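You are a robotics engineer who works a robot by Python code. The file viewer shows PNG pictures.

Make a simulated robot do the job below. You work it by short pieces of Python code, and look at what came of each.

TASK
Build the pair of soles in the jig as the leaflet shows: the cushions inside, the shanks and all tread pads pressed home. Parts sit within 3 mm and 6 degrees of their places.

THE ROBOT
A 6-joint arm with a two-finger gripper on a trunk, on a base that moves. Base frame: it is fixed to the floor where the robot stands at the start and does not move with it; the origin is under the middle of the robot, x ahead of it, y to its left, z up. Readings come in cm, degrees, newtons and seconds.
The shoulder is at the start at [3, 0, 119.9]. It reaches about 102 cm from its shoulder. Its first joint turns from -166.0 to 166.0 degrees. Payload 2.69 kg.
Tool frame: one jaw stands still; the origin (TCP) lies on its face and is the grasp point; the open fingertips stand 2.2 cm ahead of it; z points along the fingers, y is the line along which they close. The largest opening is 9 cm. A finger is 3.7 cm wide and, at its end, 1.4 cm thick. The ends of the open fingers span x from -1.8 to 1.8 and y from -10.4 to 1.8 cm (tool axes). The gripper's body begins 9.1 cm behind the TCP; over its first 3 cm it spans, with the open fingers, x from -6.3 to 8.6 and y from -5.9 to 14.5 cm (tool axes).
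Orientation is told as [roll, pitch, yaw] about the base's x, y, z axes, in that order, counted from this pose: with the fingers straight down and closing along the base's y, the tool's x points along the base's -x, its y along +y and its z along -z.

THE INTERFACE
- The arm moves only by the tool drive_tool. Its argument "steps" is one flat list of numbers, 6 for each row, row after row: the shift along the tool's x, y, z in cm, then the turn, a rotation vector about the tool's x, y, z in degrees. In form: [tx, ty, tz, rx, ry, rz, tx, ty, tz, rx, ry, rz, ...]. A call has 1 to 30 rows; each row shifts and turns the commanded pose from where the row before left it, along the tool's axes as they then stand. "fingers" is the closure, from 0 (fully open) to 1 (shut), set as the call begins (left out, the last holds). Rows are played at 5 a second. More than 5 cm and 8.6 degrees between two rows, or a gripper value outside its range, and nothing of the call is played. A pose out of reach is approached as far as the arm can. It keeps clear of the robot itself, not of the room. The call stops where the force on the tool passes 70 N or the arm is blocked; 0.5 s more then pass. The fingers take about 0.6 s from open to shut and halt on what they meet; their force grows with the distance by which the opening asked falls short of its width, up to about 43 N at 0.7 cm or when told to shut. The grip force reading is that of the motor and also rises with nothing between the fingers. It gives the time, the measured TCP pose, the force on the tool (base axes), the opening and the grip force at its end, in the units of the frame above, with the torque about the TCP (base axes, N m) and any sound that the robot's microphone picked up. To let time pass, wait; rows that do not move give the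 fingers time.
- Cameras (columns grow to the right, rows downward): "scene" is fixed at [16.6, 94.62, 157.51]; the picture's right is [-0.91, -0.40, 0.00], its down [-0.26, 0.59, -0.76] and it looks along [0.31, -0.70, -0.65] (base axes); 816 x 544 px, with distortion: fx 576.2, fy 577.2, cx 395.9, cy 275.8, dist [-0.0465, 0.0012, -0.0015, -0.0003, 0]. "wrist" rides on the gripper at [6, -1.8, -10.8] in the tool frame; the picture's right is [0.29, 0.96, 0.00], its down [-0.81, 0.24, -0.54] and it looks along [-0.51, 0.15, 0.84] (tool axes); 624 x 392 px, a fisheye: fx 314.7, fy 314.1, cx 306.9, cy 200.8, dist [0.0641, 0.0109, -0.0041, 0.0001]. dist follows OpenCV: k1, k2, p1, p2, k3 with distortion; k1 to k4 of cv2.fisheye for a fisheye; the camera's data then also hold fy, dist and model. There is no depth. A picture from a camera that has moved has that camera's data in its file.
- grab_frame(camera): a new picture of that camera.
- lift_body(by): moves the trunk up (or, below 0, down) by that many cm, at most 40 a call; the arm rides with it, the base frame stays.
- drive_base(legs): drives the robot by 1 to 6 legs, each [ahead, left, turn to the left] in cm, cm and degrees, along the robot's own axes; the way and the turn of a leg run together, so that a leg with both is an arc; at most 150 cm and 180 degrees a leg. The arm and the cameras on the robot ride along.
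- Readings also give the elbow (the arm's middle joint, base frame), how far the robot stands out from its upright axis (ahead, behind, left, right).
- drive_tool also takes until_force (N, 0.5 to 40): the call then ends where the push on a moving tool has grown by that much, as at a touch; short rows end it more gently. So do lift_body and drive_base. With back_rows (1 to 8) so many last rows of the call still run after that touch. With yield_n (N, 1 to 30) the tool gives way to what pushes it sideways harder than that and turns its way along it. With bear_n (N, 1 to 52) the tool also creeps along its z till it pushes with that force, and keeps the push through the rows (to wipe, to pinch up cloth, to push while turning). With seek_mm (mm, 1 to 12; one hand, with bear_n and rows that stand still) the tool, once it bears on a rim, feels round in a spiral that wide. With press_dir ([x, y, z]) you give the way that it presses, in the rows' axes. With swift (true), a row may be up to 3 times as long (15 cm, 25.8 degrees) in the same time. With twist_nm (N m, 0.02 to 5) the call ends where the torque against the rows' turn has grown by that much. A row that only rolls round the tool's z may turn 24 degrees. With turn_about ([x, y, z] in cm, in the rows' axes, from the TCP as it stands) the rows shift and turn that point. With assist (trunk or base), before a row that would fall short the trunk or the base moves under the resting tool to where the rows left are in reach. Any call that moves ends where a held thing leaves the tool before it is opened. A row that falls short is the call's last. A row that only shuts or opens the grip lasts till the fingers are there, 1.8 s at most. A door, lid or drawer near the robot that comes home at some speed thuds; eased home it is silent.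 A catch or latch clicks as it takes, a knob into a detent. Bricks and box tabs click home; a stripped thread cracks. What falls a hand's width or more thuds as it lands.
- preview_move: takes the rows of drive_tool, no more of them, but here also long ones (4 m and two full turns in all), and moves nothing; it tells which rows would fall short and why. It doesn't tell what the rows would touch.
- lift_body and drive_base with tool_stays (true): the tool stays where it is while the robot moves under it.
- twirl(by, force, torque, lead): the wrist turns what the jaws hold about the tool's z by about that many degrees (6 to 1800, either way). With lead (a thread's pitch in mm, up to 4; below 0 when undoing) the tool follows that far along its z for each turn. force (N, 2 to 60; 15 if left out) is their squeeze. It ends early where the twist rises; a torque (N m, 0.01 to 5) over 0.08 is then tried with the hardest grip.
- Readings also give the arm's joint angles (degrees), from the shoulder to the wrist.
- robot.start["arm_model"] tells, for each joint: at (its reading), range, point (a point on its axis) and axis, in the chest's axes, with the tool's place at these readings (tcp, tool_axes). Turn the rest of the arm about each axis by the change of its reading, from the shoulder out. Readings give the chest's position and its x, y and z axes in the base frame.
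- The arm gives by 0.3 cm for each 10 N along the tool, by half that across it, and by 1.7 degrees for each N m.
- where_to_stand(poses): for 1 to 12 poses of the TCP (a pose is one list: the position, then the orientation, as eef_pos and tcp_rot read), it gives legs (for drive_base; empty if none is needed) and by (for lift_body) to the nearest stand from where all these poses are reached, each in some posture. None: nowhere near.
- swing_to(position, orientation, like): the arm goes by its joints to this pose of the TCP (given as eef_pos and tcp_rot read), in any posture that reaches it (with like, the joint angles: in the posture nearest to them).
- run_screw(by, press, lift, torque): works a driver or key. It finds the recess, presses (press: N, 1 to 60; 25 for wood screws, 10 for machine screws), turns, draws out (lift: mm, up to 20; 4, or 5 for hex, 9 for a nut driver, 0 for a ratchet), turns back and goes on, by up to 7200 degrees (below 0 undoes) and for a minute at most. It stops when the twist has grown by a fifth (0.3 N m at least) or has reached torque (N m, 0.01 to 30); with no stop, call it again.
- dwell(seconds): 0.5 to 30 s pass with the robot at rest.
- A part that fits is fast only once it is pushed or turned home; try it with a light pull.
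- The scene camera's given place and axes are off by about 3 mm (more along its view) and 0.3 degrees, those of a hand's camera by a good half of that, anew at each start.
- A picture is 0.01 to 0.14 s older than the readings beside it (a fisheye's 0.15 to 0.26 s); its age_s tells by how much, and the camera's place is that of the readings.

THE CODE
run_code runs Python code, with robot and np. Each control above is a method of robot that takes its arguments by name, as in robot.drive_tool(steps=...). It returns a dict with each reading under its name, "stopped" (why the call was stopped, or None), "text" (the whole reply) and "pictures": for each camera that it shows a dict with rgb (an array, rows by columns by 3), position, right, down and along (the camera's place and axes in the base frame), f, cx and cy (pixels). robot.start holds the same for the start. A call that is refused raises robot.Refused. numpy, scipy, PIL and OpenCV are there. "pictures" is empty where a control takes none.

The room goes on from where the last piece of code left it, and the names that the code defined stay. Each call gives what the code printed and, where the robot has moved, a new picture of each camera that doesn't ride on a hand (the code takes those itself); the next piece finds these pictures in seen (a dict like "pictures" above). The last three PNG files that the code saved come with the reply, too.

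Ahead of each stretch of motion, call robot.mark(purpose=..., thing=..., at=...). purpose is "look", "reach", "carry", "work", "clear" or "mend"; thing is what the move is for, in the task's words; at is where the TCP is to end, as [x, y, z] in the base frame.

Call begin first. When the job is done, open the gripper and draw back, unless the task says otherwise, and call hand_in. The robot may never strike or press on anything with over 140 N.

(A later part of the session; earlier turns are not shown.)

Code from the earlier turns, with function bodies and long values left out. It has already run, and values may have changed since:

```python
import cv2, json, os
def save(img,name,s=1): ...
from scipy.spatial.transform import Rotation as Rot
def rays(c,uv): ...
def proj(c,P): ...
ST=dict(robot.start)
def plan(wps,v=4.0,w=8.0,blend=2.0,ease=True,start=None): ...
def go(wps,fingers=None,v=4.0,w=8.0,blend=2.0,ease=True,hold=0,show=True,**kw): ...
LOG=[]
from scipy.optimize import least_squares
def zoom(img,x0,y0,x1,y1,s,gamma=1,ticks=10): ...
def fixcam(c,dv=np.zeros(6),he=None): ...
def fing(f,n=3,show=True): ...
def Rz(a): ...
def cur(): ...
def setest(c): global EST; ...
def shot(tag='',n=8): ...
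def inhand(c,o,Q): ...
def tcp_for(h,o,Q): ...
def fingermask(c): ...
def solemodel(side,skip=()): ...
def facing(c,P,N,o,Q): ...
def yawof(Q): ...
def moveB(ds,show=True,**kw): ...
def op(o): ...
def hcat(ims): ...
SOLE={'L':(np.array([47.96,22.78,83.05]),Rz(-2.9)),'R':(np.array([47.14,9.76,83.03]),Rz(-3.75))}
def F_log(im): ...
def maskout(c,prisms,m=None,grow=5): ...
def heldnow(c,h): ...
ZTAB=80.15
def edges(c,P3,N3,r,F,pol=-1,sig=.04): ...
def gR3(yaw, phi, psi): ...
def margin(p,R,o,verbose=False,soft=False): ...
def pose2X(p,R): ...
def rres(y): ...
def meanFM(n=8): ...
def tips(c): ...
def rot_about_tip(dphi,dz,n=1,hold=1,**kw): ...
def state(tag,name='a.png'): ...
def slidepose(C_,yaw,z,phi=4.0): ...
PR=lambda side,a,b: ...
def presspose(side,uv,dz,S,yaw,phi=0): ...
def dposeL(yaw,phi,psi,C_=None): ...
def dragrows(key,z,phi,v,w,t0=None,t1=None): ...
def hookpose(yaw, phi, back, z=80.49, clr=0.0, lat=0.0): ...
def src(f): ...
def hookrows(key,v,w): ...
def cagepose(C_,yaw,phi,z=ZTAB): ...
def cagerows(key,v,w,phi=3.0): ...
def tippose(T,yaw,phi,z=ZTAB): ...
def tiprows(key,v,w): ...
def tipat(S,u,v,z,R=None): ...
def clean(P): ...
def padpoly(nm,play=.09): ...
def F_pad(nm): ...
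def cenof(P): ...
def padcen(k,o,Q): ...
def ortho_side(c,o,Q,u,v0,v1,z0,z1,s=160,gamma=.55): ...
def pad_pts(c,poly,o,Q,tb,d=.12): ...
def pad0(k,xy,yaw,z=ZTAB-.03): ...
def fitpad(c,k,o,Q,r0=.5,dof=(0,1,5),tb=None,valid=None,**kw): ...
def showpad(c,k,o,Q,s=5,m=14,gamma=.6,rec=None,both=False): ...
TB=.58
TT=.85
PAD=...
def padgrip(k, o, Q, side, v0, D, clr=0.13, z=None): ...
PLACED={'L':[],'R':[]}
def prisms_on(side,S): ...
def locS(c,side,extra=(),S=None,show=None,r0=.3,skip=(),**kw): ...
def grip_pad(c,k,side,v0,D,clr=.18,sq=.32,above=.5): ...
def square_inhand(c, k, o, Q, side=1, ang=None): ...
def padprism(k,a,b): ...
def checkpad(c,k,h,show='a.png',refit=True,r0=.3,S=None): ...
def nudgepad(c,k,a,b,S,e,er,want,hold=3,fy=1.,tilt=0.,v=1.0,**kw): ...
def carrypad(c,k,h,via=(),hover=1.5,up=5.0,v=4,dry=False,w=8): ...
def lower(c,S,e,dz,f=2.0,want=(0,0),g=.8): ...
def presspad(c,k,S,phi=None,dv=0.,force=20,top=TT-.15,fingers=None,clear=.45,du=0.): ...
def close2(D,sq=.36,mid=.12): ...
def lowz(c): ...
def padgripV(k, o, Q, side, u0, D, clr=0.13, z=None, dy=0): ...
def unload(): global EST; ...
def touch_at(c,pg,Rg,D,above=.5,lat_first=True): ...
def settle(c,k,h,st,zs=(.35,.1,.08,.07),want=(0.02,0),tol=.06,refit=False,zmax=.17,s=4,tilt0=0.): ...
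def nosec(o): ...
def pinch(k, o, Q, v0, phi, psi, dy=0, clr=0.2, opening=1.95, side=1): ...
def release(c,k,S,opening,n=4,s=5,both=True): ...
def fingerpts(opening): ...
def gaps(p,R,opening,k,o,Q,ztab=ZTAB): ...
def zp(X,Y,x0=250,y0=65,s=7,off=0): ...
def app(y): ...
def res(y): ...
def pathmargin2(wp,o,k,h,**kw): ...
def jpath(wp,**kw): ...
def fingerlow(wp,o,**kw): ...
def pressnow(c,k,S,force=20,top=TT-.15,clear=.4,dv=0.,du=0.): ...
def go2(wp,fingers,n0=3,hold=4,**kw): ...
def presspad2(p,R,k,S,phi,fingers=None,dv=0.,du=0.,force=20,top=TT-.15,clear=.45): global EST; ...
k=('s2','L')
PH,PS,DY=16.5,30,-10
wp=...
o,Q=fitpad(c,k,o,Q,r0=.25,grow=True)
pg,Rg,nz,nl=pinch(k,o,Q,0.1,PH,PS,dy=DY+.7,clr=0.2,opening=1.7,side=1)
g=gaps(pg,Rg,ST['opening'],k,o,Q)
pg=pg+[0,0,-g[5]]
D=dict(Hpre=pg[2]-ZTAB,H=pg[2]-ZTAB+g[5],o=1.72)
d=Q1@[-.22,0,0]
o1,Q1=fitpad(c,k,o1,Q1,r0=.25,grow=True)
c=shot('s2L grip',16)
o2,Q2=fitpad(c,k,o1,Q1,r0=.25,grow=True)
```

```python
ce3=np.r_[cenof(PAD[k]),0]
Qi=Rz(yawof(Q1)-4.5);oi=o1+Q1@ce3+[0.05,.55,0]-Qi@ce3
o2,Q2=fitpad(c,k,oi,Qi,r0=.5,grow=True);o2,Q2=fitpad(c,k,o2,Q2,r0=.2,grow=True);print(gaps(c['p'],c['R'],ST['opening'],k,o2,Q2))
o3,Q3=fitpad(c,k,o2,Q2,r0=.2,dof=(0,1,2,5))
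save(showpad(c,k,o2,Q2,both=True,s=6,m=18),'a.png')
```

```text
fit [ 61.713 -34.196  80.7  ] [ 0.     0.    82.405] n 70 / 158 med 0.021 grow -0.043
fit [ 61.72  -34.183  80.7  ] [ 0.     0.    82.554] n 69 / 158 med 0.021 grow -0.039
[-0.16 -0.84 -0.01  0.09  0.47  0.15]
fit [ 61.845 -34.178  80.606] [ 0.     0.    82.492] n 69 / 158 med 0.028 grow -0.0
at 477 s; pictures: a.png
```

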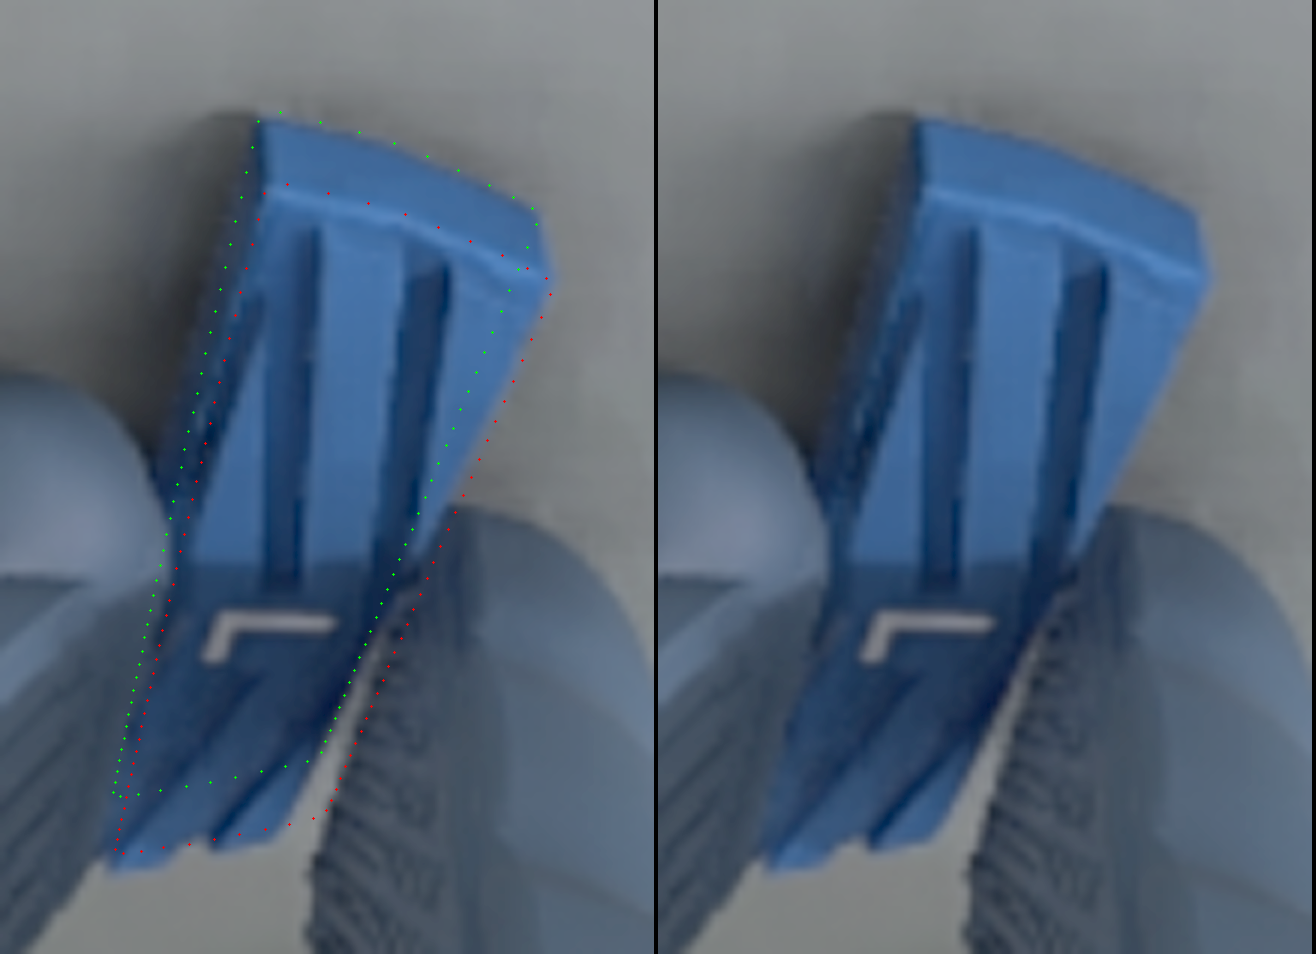

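```python
cd=fixcam(LOG[[i for i,l in enumerate(LOG) if l['tag']=='s2L down'][-1]])
od,Qd=fitpad(cd,k,o,Q,r0=.25,grow=True)
X0_,Y0_=245,58
save(hcat([zoom(cd['rgb'],X0_,Y0_,X0_+110,Y0_+145,8,.6,0),zoom(c['rgb'],X0_,Y0_,X0_+110,Y0_+145,8,.6,0)]),'a.png')
```

```text
fit [ 61.699 -34.587  80.7  ] [ 0.    0.   81.26] n 158 / 158 med 0.012 grow -0.031
at 477 s; pictures: a.png
```

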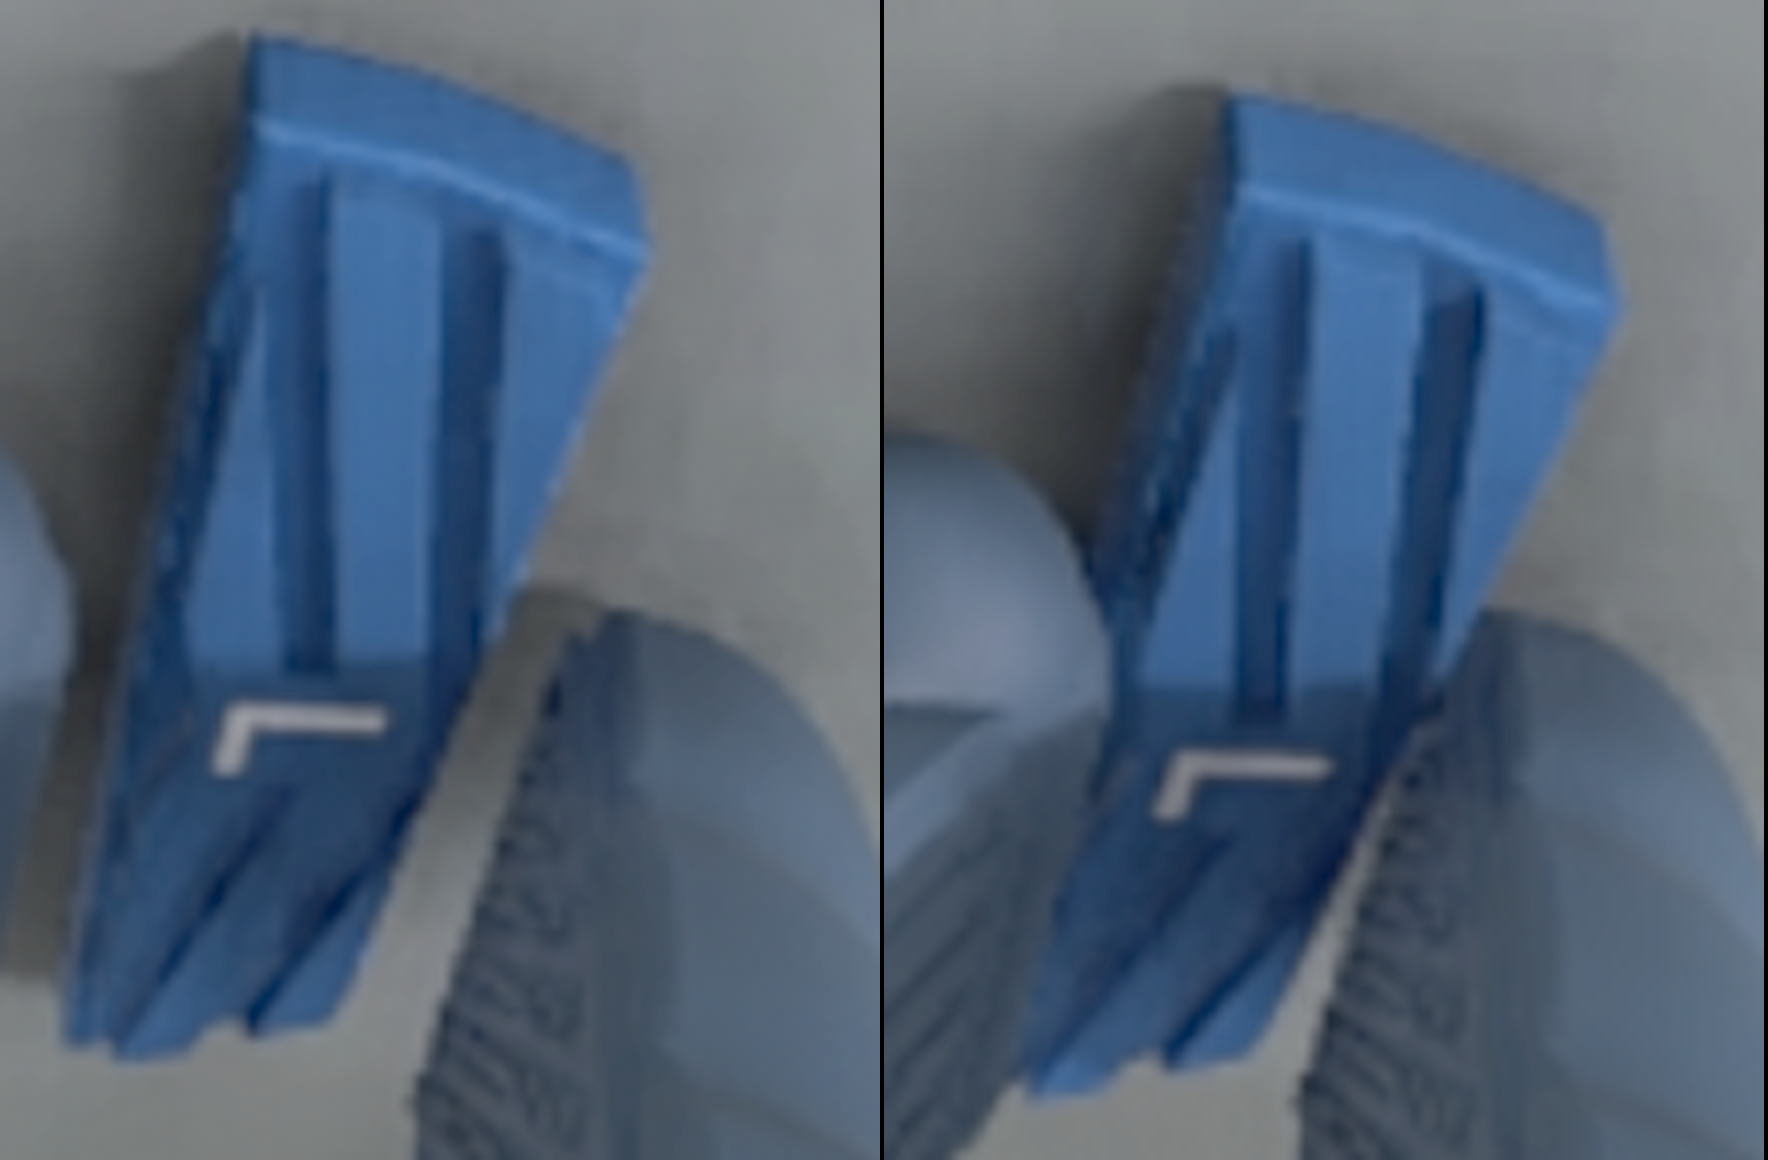

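```python
def zq(X,Y,off=0,s=8): return ((X-off)/s+X0_-.5,Y/s+Y0_-.5)
A_=[zq(*q) for q in [(255,34),(630,160),(260,130),(652,255),(238,712),(386,719),(224,772),(113,1060),(250,1036),(330,1022),(330,180),(503,235)]]
B_=[zq(*q,off=884) for q in [(1232,93),(1603,219),(1242,194),(1620,308),(1184,759),(1330,766),(1165,818),(1030,1101),(1168,1073),(1250,1057),(1312,238),(1482,290)]]
hz=np.array([-TB,-TB,0,0,.24,.24,.24,.24,.24,.24,0,0])
dr=rays(cd,np.array(A_));t=(od[2]+hz-cd['position'][2])/dr[:,2];W=cd['position']+dr*t[:,None];Lp2=(W-od)@Qd;print(Lp2.round(2))
def pnp(c,Lp,uv,a,b,dof,k):
    ce=np.r_[cenof(PAD[k]),0];dof=list(dof)
    def app(y_):
        y=np.zeros(6);y[dof]=y_;Qn=b@Rot.from_rotvec(np.radians(y[3:])).as_matrix();return a+b@(ce+y[:3])-Qn@ce,Qn
    s_=least_squares(lambda y:(proj(c,app(y)[0]+Lp@app(y)[1].T)-np.array(uv)).ravel(),np.zeros(len(dof)));print(s_.x.round(2),'max',np.abs(s_.fun).max().round(2),'rms',s_.fun.std().round(2))
    return app(s_.x)
o2,Q2=pnp(c,Lp2,B_,od,Qd,(0,1,5),k);o3,Q3=pnp(c,Lp2,B_,od,Qd,range(6),k)
print(padcen(k,o2,Q2),yawof(Q2),gaps(c['p'],c['R'],ST['opening'],k,o2,Q2))
save(showpad(c,k,o2,Q2,both=True,s=6,m=18),'a.png')
```

```text
[[ 8.25  3.72 -0.58]
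 [10.02  3.25 -0.58]
 [ 8.26  3.7   0.  ]
 [10.05  3.24  0.  ]
 [ 8.75 -0.09  0.24]
 [ 9.54 -0.08  0.24]
 [ 8.76 -0.66  0.24]
 [ 8.52 -4.13  0.24]
 [ 9.37 -3.74  0.24]
 [ 9.86 -3.51  0.24]
 [ 8.59  3.47  0.  ]
 [ 9.38  3.25  0.  ]]
[ 0.27  0.02 -1.19] max 1.18 rms 0.46
[ 0.25  0.07  0.05 -0.06  1.7  -1.32] max 0.8 rms 0.32
[ 61.725 -34.319  80.7  ] 80.07214359476502 [-0.01  0.26 -0.01 -0.01  0.45  0.15]
at 477 s; pictures: a.png
```

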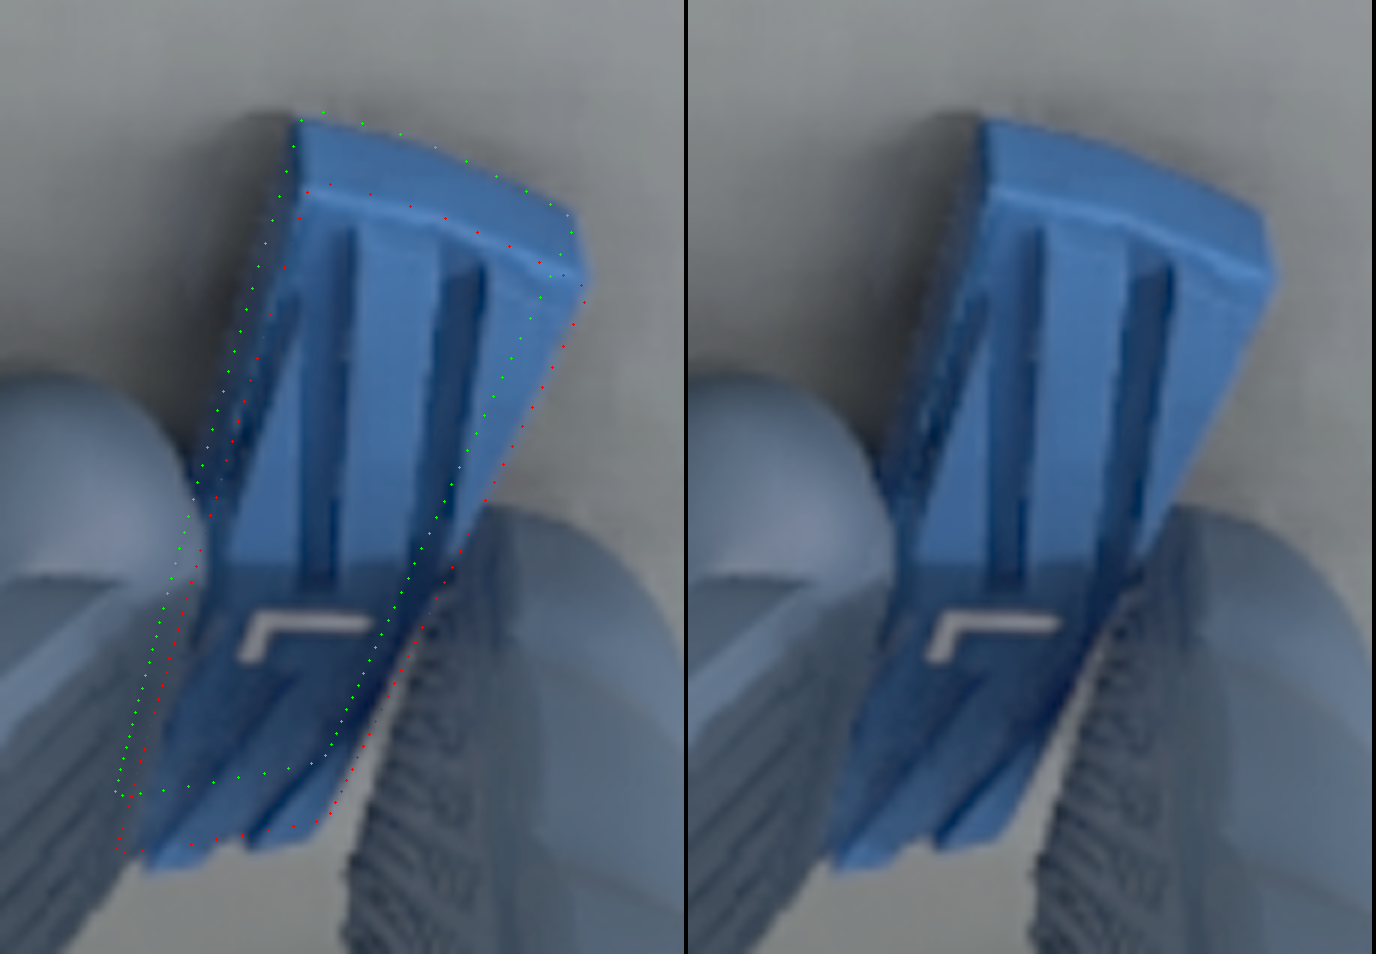

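```python
h=inhand(c,o2,Q2);setest(c);p0,R0_=cur();cg=c
wp=[(p0+[-.1,.15,1.0],R0_),(p0+[-2.2,1.2,2.4],R0_)]
print(pathmargin2(wp,1.57,k,h,v=1.2,blend=.4))
robot.mark(purpose='carry',thing='L second strip tread pad',at=[57.,22.5,85.6])
r=go(wp,v=1.2,blend=.4,hold=3)
c=shot('s2L lifted',16)
save(hcat([zoom(cg['rgb'],X0_,Y0_,X0_+110,Y0_+145,8,.6,0),zoom(c['rgb'],X0_,Y0_,X0_+110,Y0_+145,8,.6,0)]),'a.png')
```

```text
[[ 1.5  1.7  2.1  2.4  2.6]
 [ 3.3  3.1  3.1  3.3  3.5]
 [80.5 81.3 81.8 82.3 82.5]]
t 478.2 pos [59.52, -32.77, 84.97] rot [16.6, -29.9, -17.8] F [0.3, -0.2, 0.0] M [0.01, -0.01, 0.0] open 1.57 grip 16.5 | stop: 
    ['mean force: [0.3, 0.06, -0.22]']
at 478 s; pictures: scene, a.png
```

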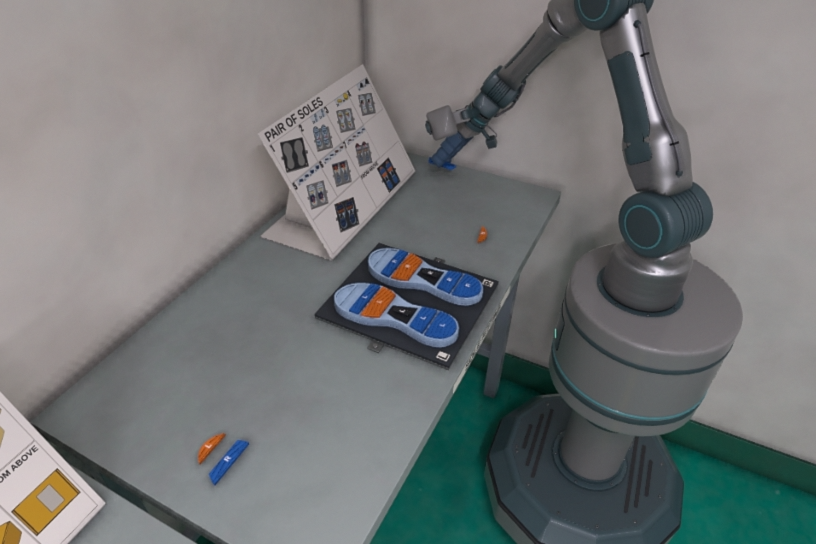

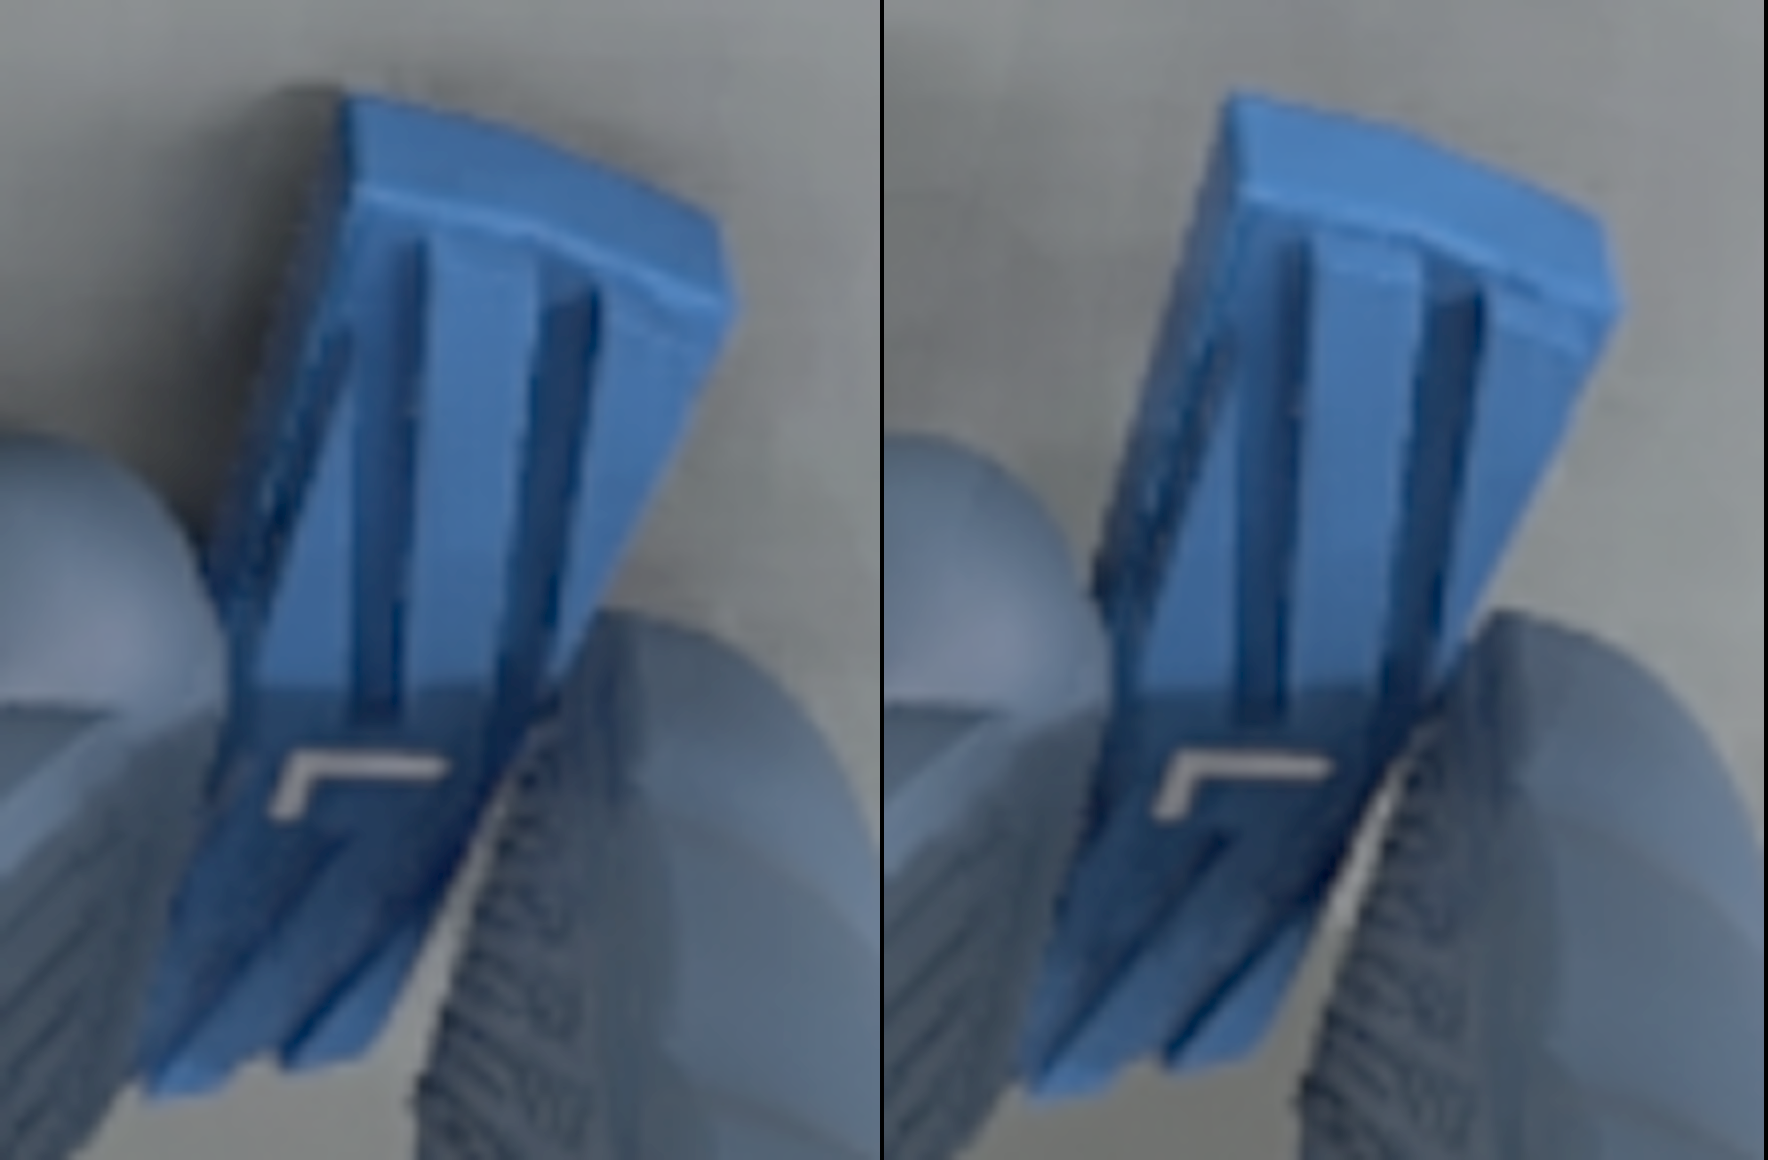

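```python
def rolled(k,S,th,z0,du=0.,dv=0.,edge=1):
    # pad pose with its toe (edge=1) or heel bottom edge z0 above the sole top, rolled by th with that edge low
    u=PAD[k][:,0].max() if edge>0 else PAD[k][:,0].min();E=np.array([u,0,-TB]);Ry=Rot.from_euler('y',th*edge,degrees=True).as_matrix()
    Q=S[1]@Ry;return S[0]+S[1]@[u+du,dv,z0]-Q@E,Q
def sole_top(u,v,side):
    z=np.zeros_like(u)
    for nm in PLACED[side]:
        P=PAD[(nm,side)];a_,b_=P[:,0].min(),P[:,0].max()
        z=np.where((u>a_)&(u<b_),.3,z);z=np.where((u>a_+.15)&(u<b_-.15),.52,z)
    return z
def fclear(p,R,o,S,side):
    out=[]
    for P in fingerpts(o):
        L=(p+P@R.T-S[0])@S[1];out.append((L[:,2]-sole_top(L[:,0],L[:,1],side)).min())
    return np.round(out,2)
S=SOLE['L']
for th in (0,4,6,8,10,12):
    pT,RT=tcp_for(h,*rolled(k,S,th,0));print(th,pose2X(pT,RT).round(1),fclear(pT,RT,1.57,S,'L'),fclear(pT,RT,2.0,S,'L'))
```

```text
0 [  57.4   22.6   85.6 -100.7   16.5   29.9] [ 0.02 -0.34] [ 0.02 -0.54]
4 [ 57.5  22.6  85.6 -98.4  11.9  30.4] [ 0.01 -0.17] [ 0.01 -0.35]
6 [ 57.6  22.6  85.6 -97.3   9.6  30.5] [ 0.   -0.09] [ 0.   -0.25]
8 [ 57.7  22.6  85.6 -96.1   7.3  30.7] [-0.    0.02] [-0.   -0.16]
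10 [ 57.8  22.6  85.6 -94.9   5.   30.8] [-0.01  0.11] [-0.01 -0.06]
12 [ 57.9  22.6  85.6 -93.7   2.6  30.8] [-0.01  0.2 ] [-0.01  0.03]
at 478 s; pictures: none, as the robot has not moved
```

```python
TH=10;setest(c);p0,R0_=cur()
pT,RT=tcp_for(h,*rolled(k,S,TH,1.5))
wp=[([55,-26,88.5],gR3(-25,14,23)),([54,-4,91],gR3(-60,8,17)),([pT[0]-.3,pT[1]-5,89.8],gR3(-91,5,29)),(pT+[0,0,1.3],RT),(pT,RT)]
print(pathmargin2(wp,1.57,k,h,v=3.3,w=7,blend=1.5));J=jpath(wp,v=3.3,w=7,blend=1.5);print(J[::3])
rows=plan(wp,v=3.3,w=7,blend=1.5);t_=robot.preview_move(steps=[float(x) for x in rows.ravel()])['text'];print(t_)
if 'every row' in t_:
    robot.mark(purpose='carry',thing='L second strip tread pad',at=[float(x) for x in (pT-[0,0,1.5]).round(1)])
    r=go(wp,v=3.3,w=7,blend=1.5,hold=4)
    c=shot('s2L over',16);a,b,S,e,er=checkpad(c,k,h,show='w.png',refit=False,r0=.4)
    save(showpad(c,k,a,b,both=True,m=25,rec=S,s=5),'a.png')
```

```text
[[ 3.4  5.8  8.4  9.   9.   9.   9.   9.   9.   9.   9.   9.   9.   9.   8.7  9.   9.   9.   8.2  8.2]
 [ 3.7  5.   7.1  8.6  9.3  9.9 10.5 11.1 11.8 12.4 12.5 12.3 12.2 12.  11.9 11.8 11.7 12.3 13.  12.8]
 [82.9 83.9 85.  85.7 86.  86.3 86.6 86.9 87.3 87.6 87.7 87.6 87.5 87.4 87.3 87.3 87.2 86.5 85.5 84.6]]
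[[ 59.  -31.9  85.4  35.1  28.3 112.   57.4  28.3 -69.7   0. ]
 [ 54.9 -24.4  88.7  26.4  16.9 121.7  36.1  22.9 -32.8   0. ]
 [ 54.5 -14.9  89.8   9.8  11.9 125.5  -2.   20.2  32.8   0. ]
 [ 54.1  -5.3  90.8  -6.7  12.2 122.1 -22.   32.5  80.7   0. ]
 [ 55.3   4.2  90.5 -21.7  19.8 112.1 -30.   47.1 112.7   0. ]
 [ 56.9  13.7  90.  -32.2  31.5  95.  -28.9  64.9 131.4   0. ]
 [ 57.8  22.4  88.  -38.6  44.2  76.5 -25.8  79.  141.4   0. ]]
every row is in reach
t 484.2 pos [57.84, 22.56, 86.93] rot [4.8, -30.9, -95.0] F [0.7, -0.2, -2.0] M [0.02, 0.01, 0.01] open 1.57 grip 16.5 | stop: 
    ['mean force: [-0.11, 0.05, -0.13]']
fit [47.874 22.884 82.995] [-0.032  0.669 -3.471] n 75 / 375 med 0.018 grow 0.0
   bottom centre - place [-0.135  0.347  1.653] turn [-0.103  9.497  0.34 ]
at 484 s; pictures: scene, w.png, a.png
```

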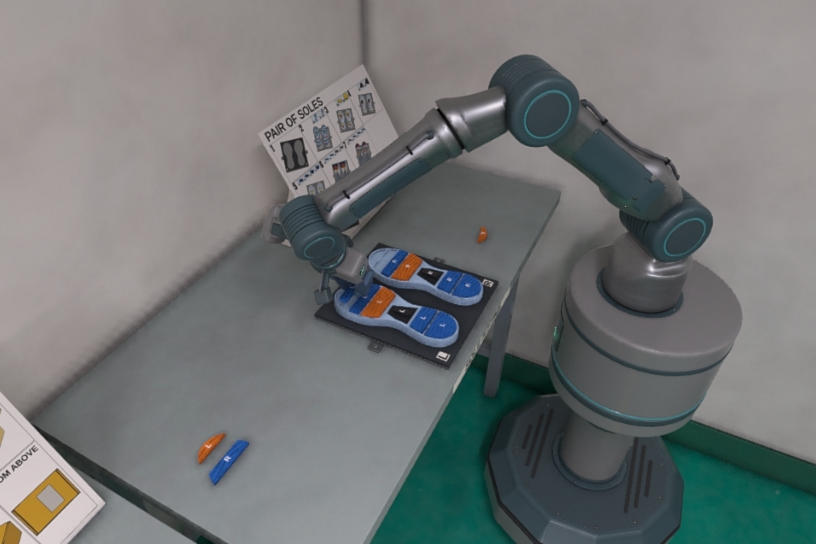

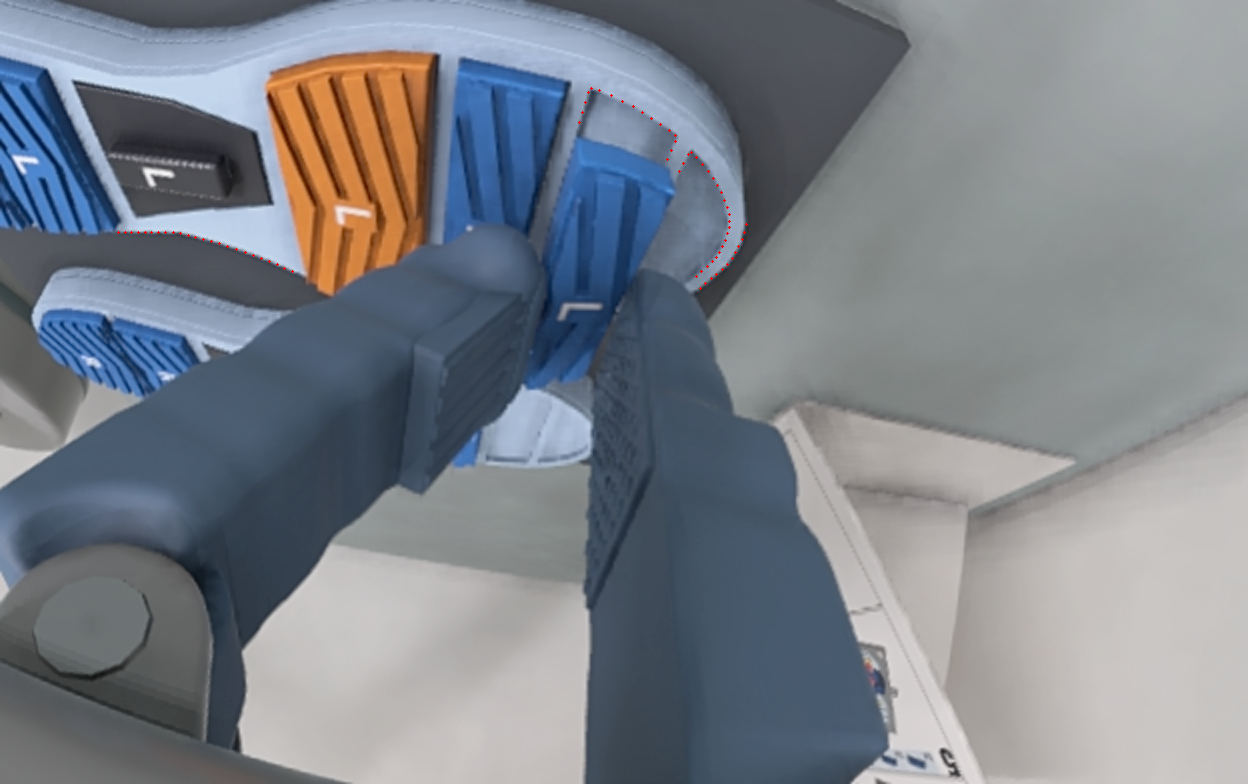

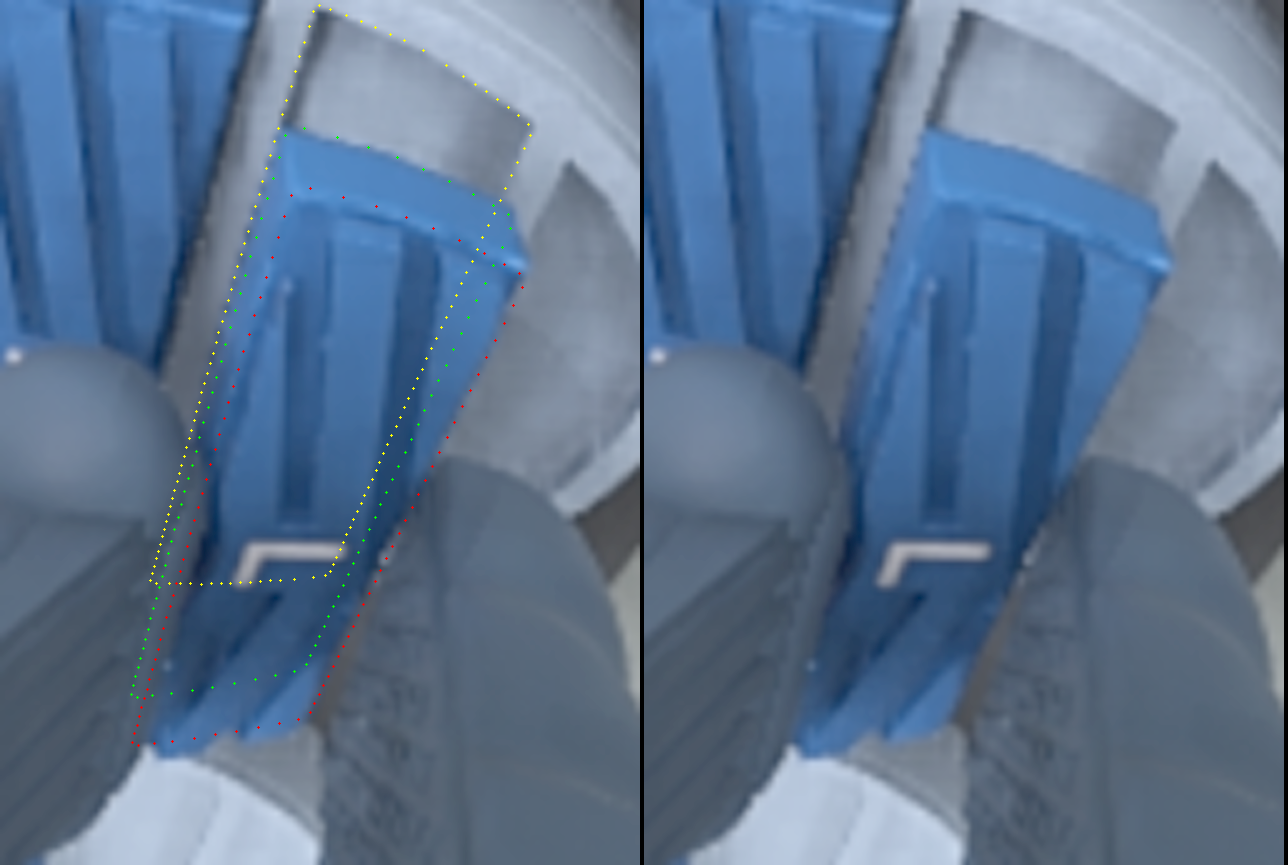

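```python
def locJ(c,side,extra=(),S=None,r0=.25,show=None,verbose=True):
    o,Q=SOLE[side] if S is None else S;o=o.copy();Q=Q.copy();o0,Q0=o.copy(),Q.copy();prior=np.array([.02,.02,.1,.2,.2,.02])
    fm=fingermask(c)
    for it in range(4):
        S_=(o,Q);sets=[];r=max(r0*.6**it,.12)
        k_=dict(c);k_['mask']=maskout(c,prisms_on(side,S_)+list(extra),m=fm.copy())
        P,N,lab=solemodel(side,('round','obl','shank')+tuple(PLACED[side]));f=facing(c,P,N,o,Q);v=~((lab=='out')&(f>-.02))
        sets.append((k_,np.c_[P,np.zeros(len(P))][v],N[v],F_log(c['rgb']),50,0))
        for nm in PLACED[side]:
            others=[(PAD[(n2,side)],TT-.3,o+Q[:,2]*(TT-.3),Q) for n2 in PLACED[side] if n2!=nm]
            k2=dict(c);k2['mask']=maskout(c,others+list(extra),m=fm.copy(),grow=3)
            P,N=pad_pts(c,PAD[(nm,side)],o+Q[:,2]*.28,Q,.28,d=.25);P[:,2]+=.28;v=P[:,2]<.1
            sets.append((k2,P[v],N[v],F_pad(nm)(c['rgb']),60,1))
        A=[];NN=[];DR=[];G=[];UV=[]
        for kc,P,N,F,gm,isp in sets:
            if len(P)==0: continue
            N=np.c_[N,np.zeros(len(N))];P3=o+P@Q.T;N3=N@Q.T;d,g,ok=edges(kc,P3,N3,r,F,-1);m=ok&(g>gm)
            if m.sum()==0: continue
            uv=proj(c,(P3+N3*d[:,None])[m]);A.append(P[m]);NN.append(N[m]);DR.append(rays(c,uv));G.append(np.full(m.sum(),isp));UV.append(uv)
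        A,NN,DR,G=np.vstack(A),np.vstack(NN),np.vstack(DR),np.concatenate(G)
        ctr=np.array([7.,0,0])
        def app(y):
            Qn=Q@Rot.from_rotvec(np.radians(y[3:6])).as_matrix();return o+Q@(ctr+y[:3])-Qn@ctr,Qn
        def res(y):
            on,Qn=app(y);a=on+A@Qn.T;n=NN@Qn.T;t=((a-c['position'])@Qn[:,2])/(DR@Qn[:,2])
            e=np.einsum('ij,ij->i',c['position']+DR*t[:,None]-a,n)-G*y[6]
            tot=np.r_[on-o0,np.degrees(Rot.from_matrix(Q0.T@Qn).as_rotvec())]
            return np.r_[e,tot*prior,(y[6]-.02)*1.5]
        s=least_squares(res,np.zeros(7),loss='soft_l1',f_scale=.02);o,Q=app(s.x)
    if verbose: print('joint',o.round(3),Rot.from_matrix(Q).as_euler('xyz',degrees=True).round(2),'n',(G==0).sum(),(G==1).sum(),'med',np.median(np.abs(s.fun[:-7])).round(3),'grow',s.x[6].round(3))
    if show:
        im=zoom(c['rgb'],0,0,624,392,2,.75,0)
        for q in (proj(c,o+A@Q.T)+.5)*2-.5: cv2.circle(im,(int(round(q[0])),int(round(q[1]))),1,(255,0,0),-1)
        save(im,show)
    return o,Q
def checkJ(c,k,h,S=None,show=None,edge=0):
    a,b=heldnow(c,h);S=locJ(c,k[1],padprism(k,a,b),S=S,show=show)
    ce=np.r_[cenof(PAD[k]),0]
    if edge: ce[0]=PAD[k][:,0].max() if edge>0 else PAD[k][:,0].min()
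    e=S[1].T@(a+b@(ce-[0,0,TB])-S[0])-ce;er=Rot.from_matrix(S[1].T@b).as_euler('xyz',degrees=True)
    print('   bottom %s - place'%('edge' if edge else 'centre'),e.round(3),'turn',er.round(2));return a,b,S,e,er
S0_=(SOLE['L'][0],SOLE['L'][1]@Rot.from_euler('y',.6,degrees=True).as_matrix())
a,b,S,e,er=checkJ(c,k,h,S=S0_,show='w.png',edge=1)
```

```text
joint [47.825 23.047 83.15 ] [ 0.99  0.84 -3.49] n 75 73 med 0.021 grow 0.026
   bottom edge - place [-0.091  0.221  1.374] turn [-1.14  9.33  0.19]
at 484 s; pictures: w.png
```

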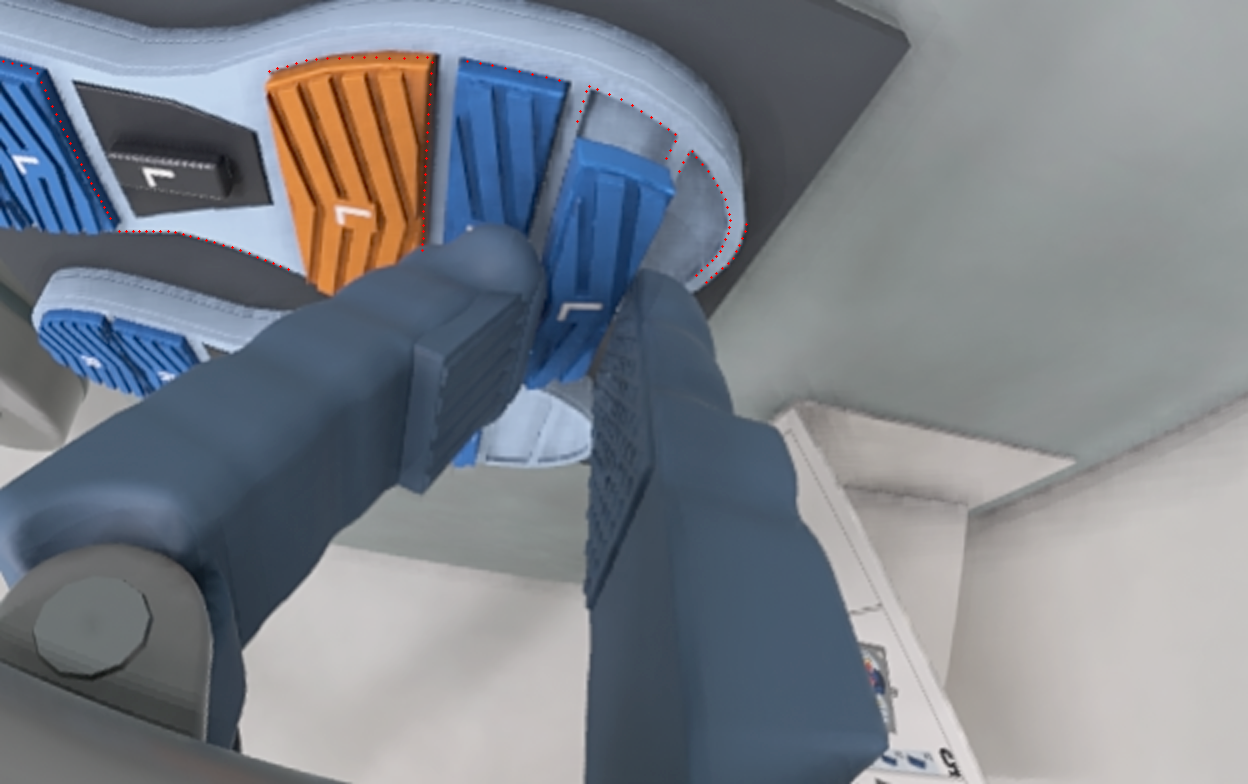

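```python
r=nudgepad(c,k,a,b,S,e,er,(-0.04,-0.03,.4),fy=1.,tilt=0.,v=.7)
c=shot('s2L low',16);a,b,S,e,er=checkJ(c,k,h,S=S0_,edge=1)
save(showpad(c,k,a,b,both=True,m=22,rec=S,s=6),'a.png')
```

```text
t 485.2 pos [57.95, 22.38, 86.04] rot [4.8, -30.9, -95.1] F [0.0, 0.4, -0.6] M [-0.02, 0.0, -0.03] open 1.57 grip 16.4 | stop: 
    ['mean force: [-0.28, -0.03, -0.32]']
joint [47.835 23.036 82.98 ] [-0.17 -0.05 -2.67] n 69 83 med 0.024 grow 0.022
   bottom edge - place [-0.017 -0.15   0.489] turn [ 0.04 10.19 -0.47]
at 485 s; pictures: scene, a.png
```

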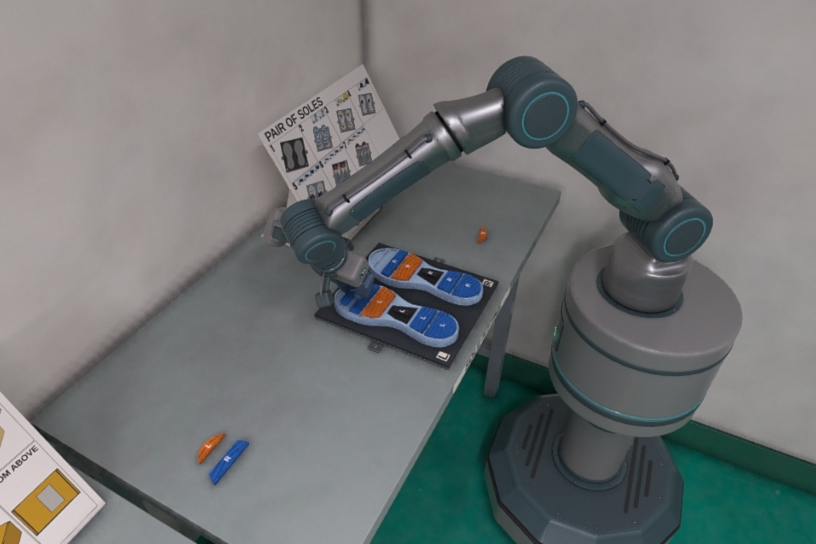

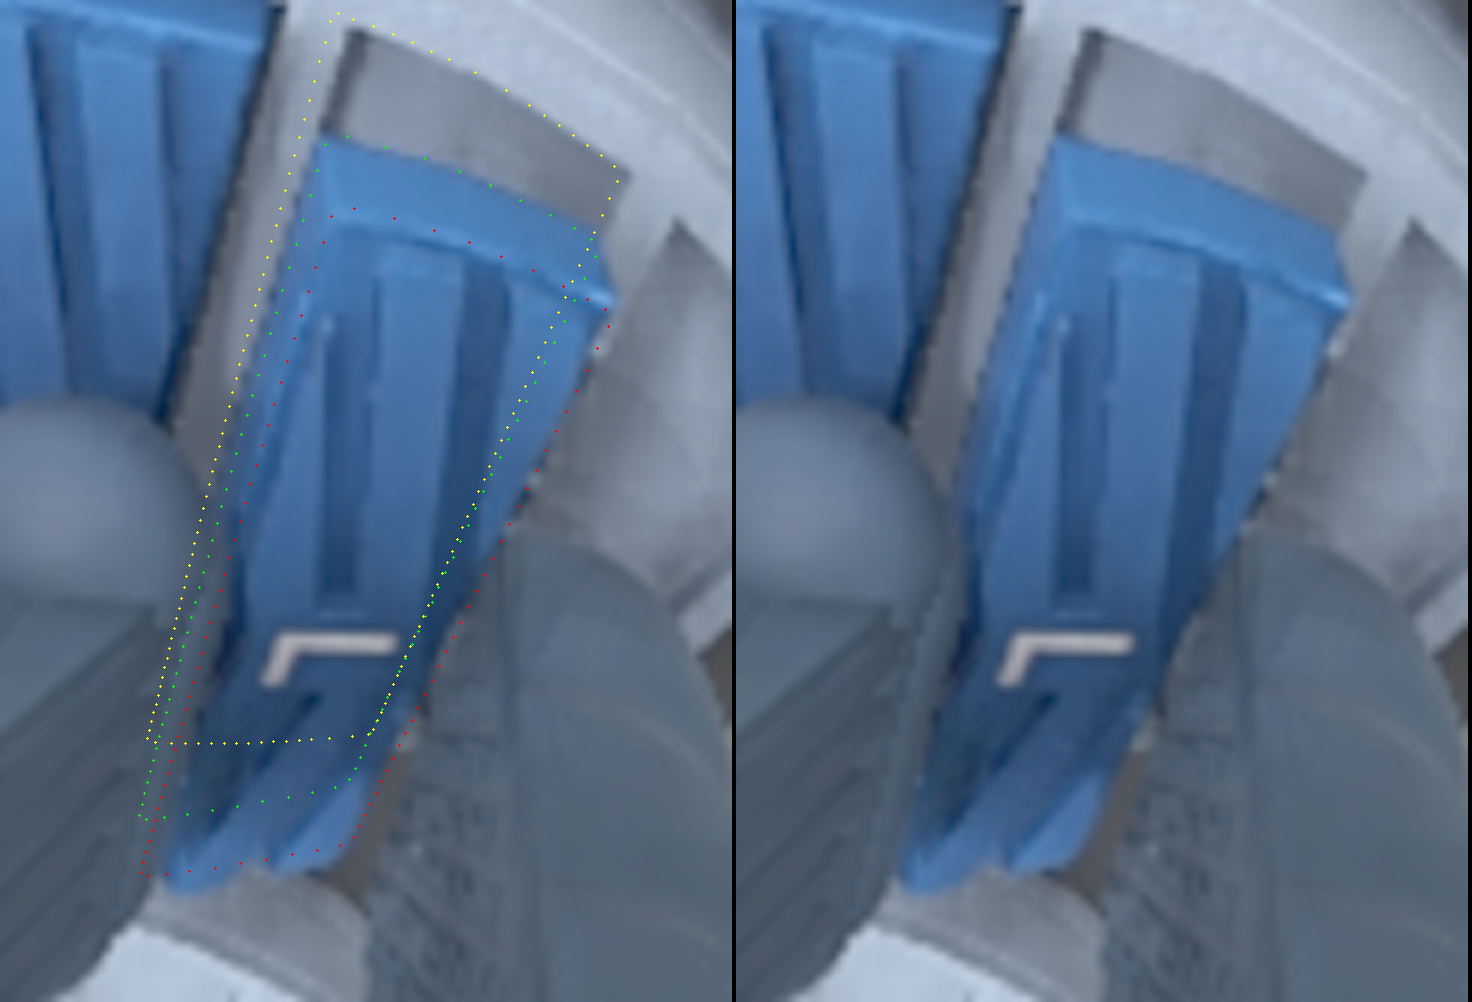

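```python
a,b=heldnow(c,h)
S1=locS(c,'L',padprism(k,a,b),S=(np.array([47.874,22.884,82.995]),Rot.from_euler('xyz',[0,.65,-3.47],degrees=True).as_matrix()),r0=.3)
a,b,S,e,er=checkJ(c,k,h,S=S1,edge=1,show='w.png')
ce=np.r_[PAD[k][:,0].max(),cenof(PAD[k])[1],0];print('old',(S1[1].T@(a+b@(ce-[0,0,TB])-S1[0])-ce).round(3),Rot.from_matrix(S1[1].T@b).as_euler('xyz',degrees=True))
save(hcat([showpad(c,k,a,b,m=22,rec=S,s=6),showpad(c,k,a,b,m=22,rec=S1,s=6)]),'a.png')
```

```text
fit [47.888 23.094 83.029] [-0.021  0.678 -3.566] n 68 / 375 med 0.015 grow 0.0
joint [47.836 23.036 82.98 ] [-0.17 -0.05 -2.68] n 69 83 med 0.024 grow 0.022
   bottom edge - place [-0.018 -0.149  0.489] turn [ 0.04 10.19 -0.47]
old [-0.068 -0.054  0.568] [-0.12   9.459  0.396]
at 485 s; pictures: w.png, a.png
```

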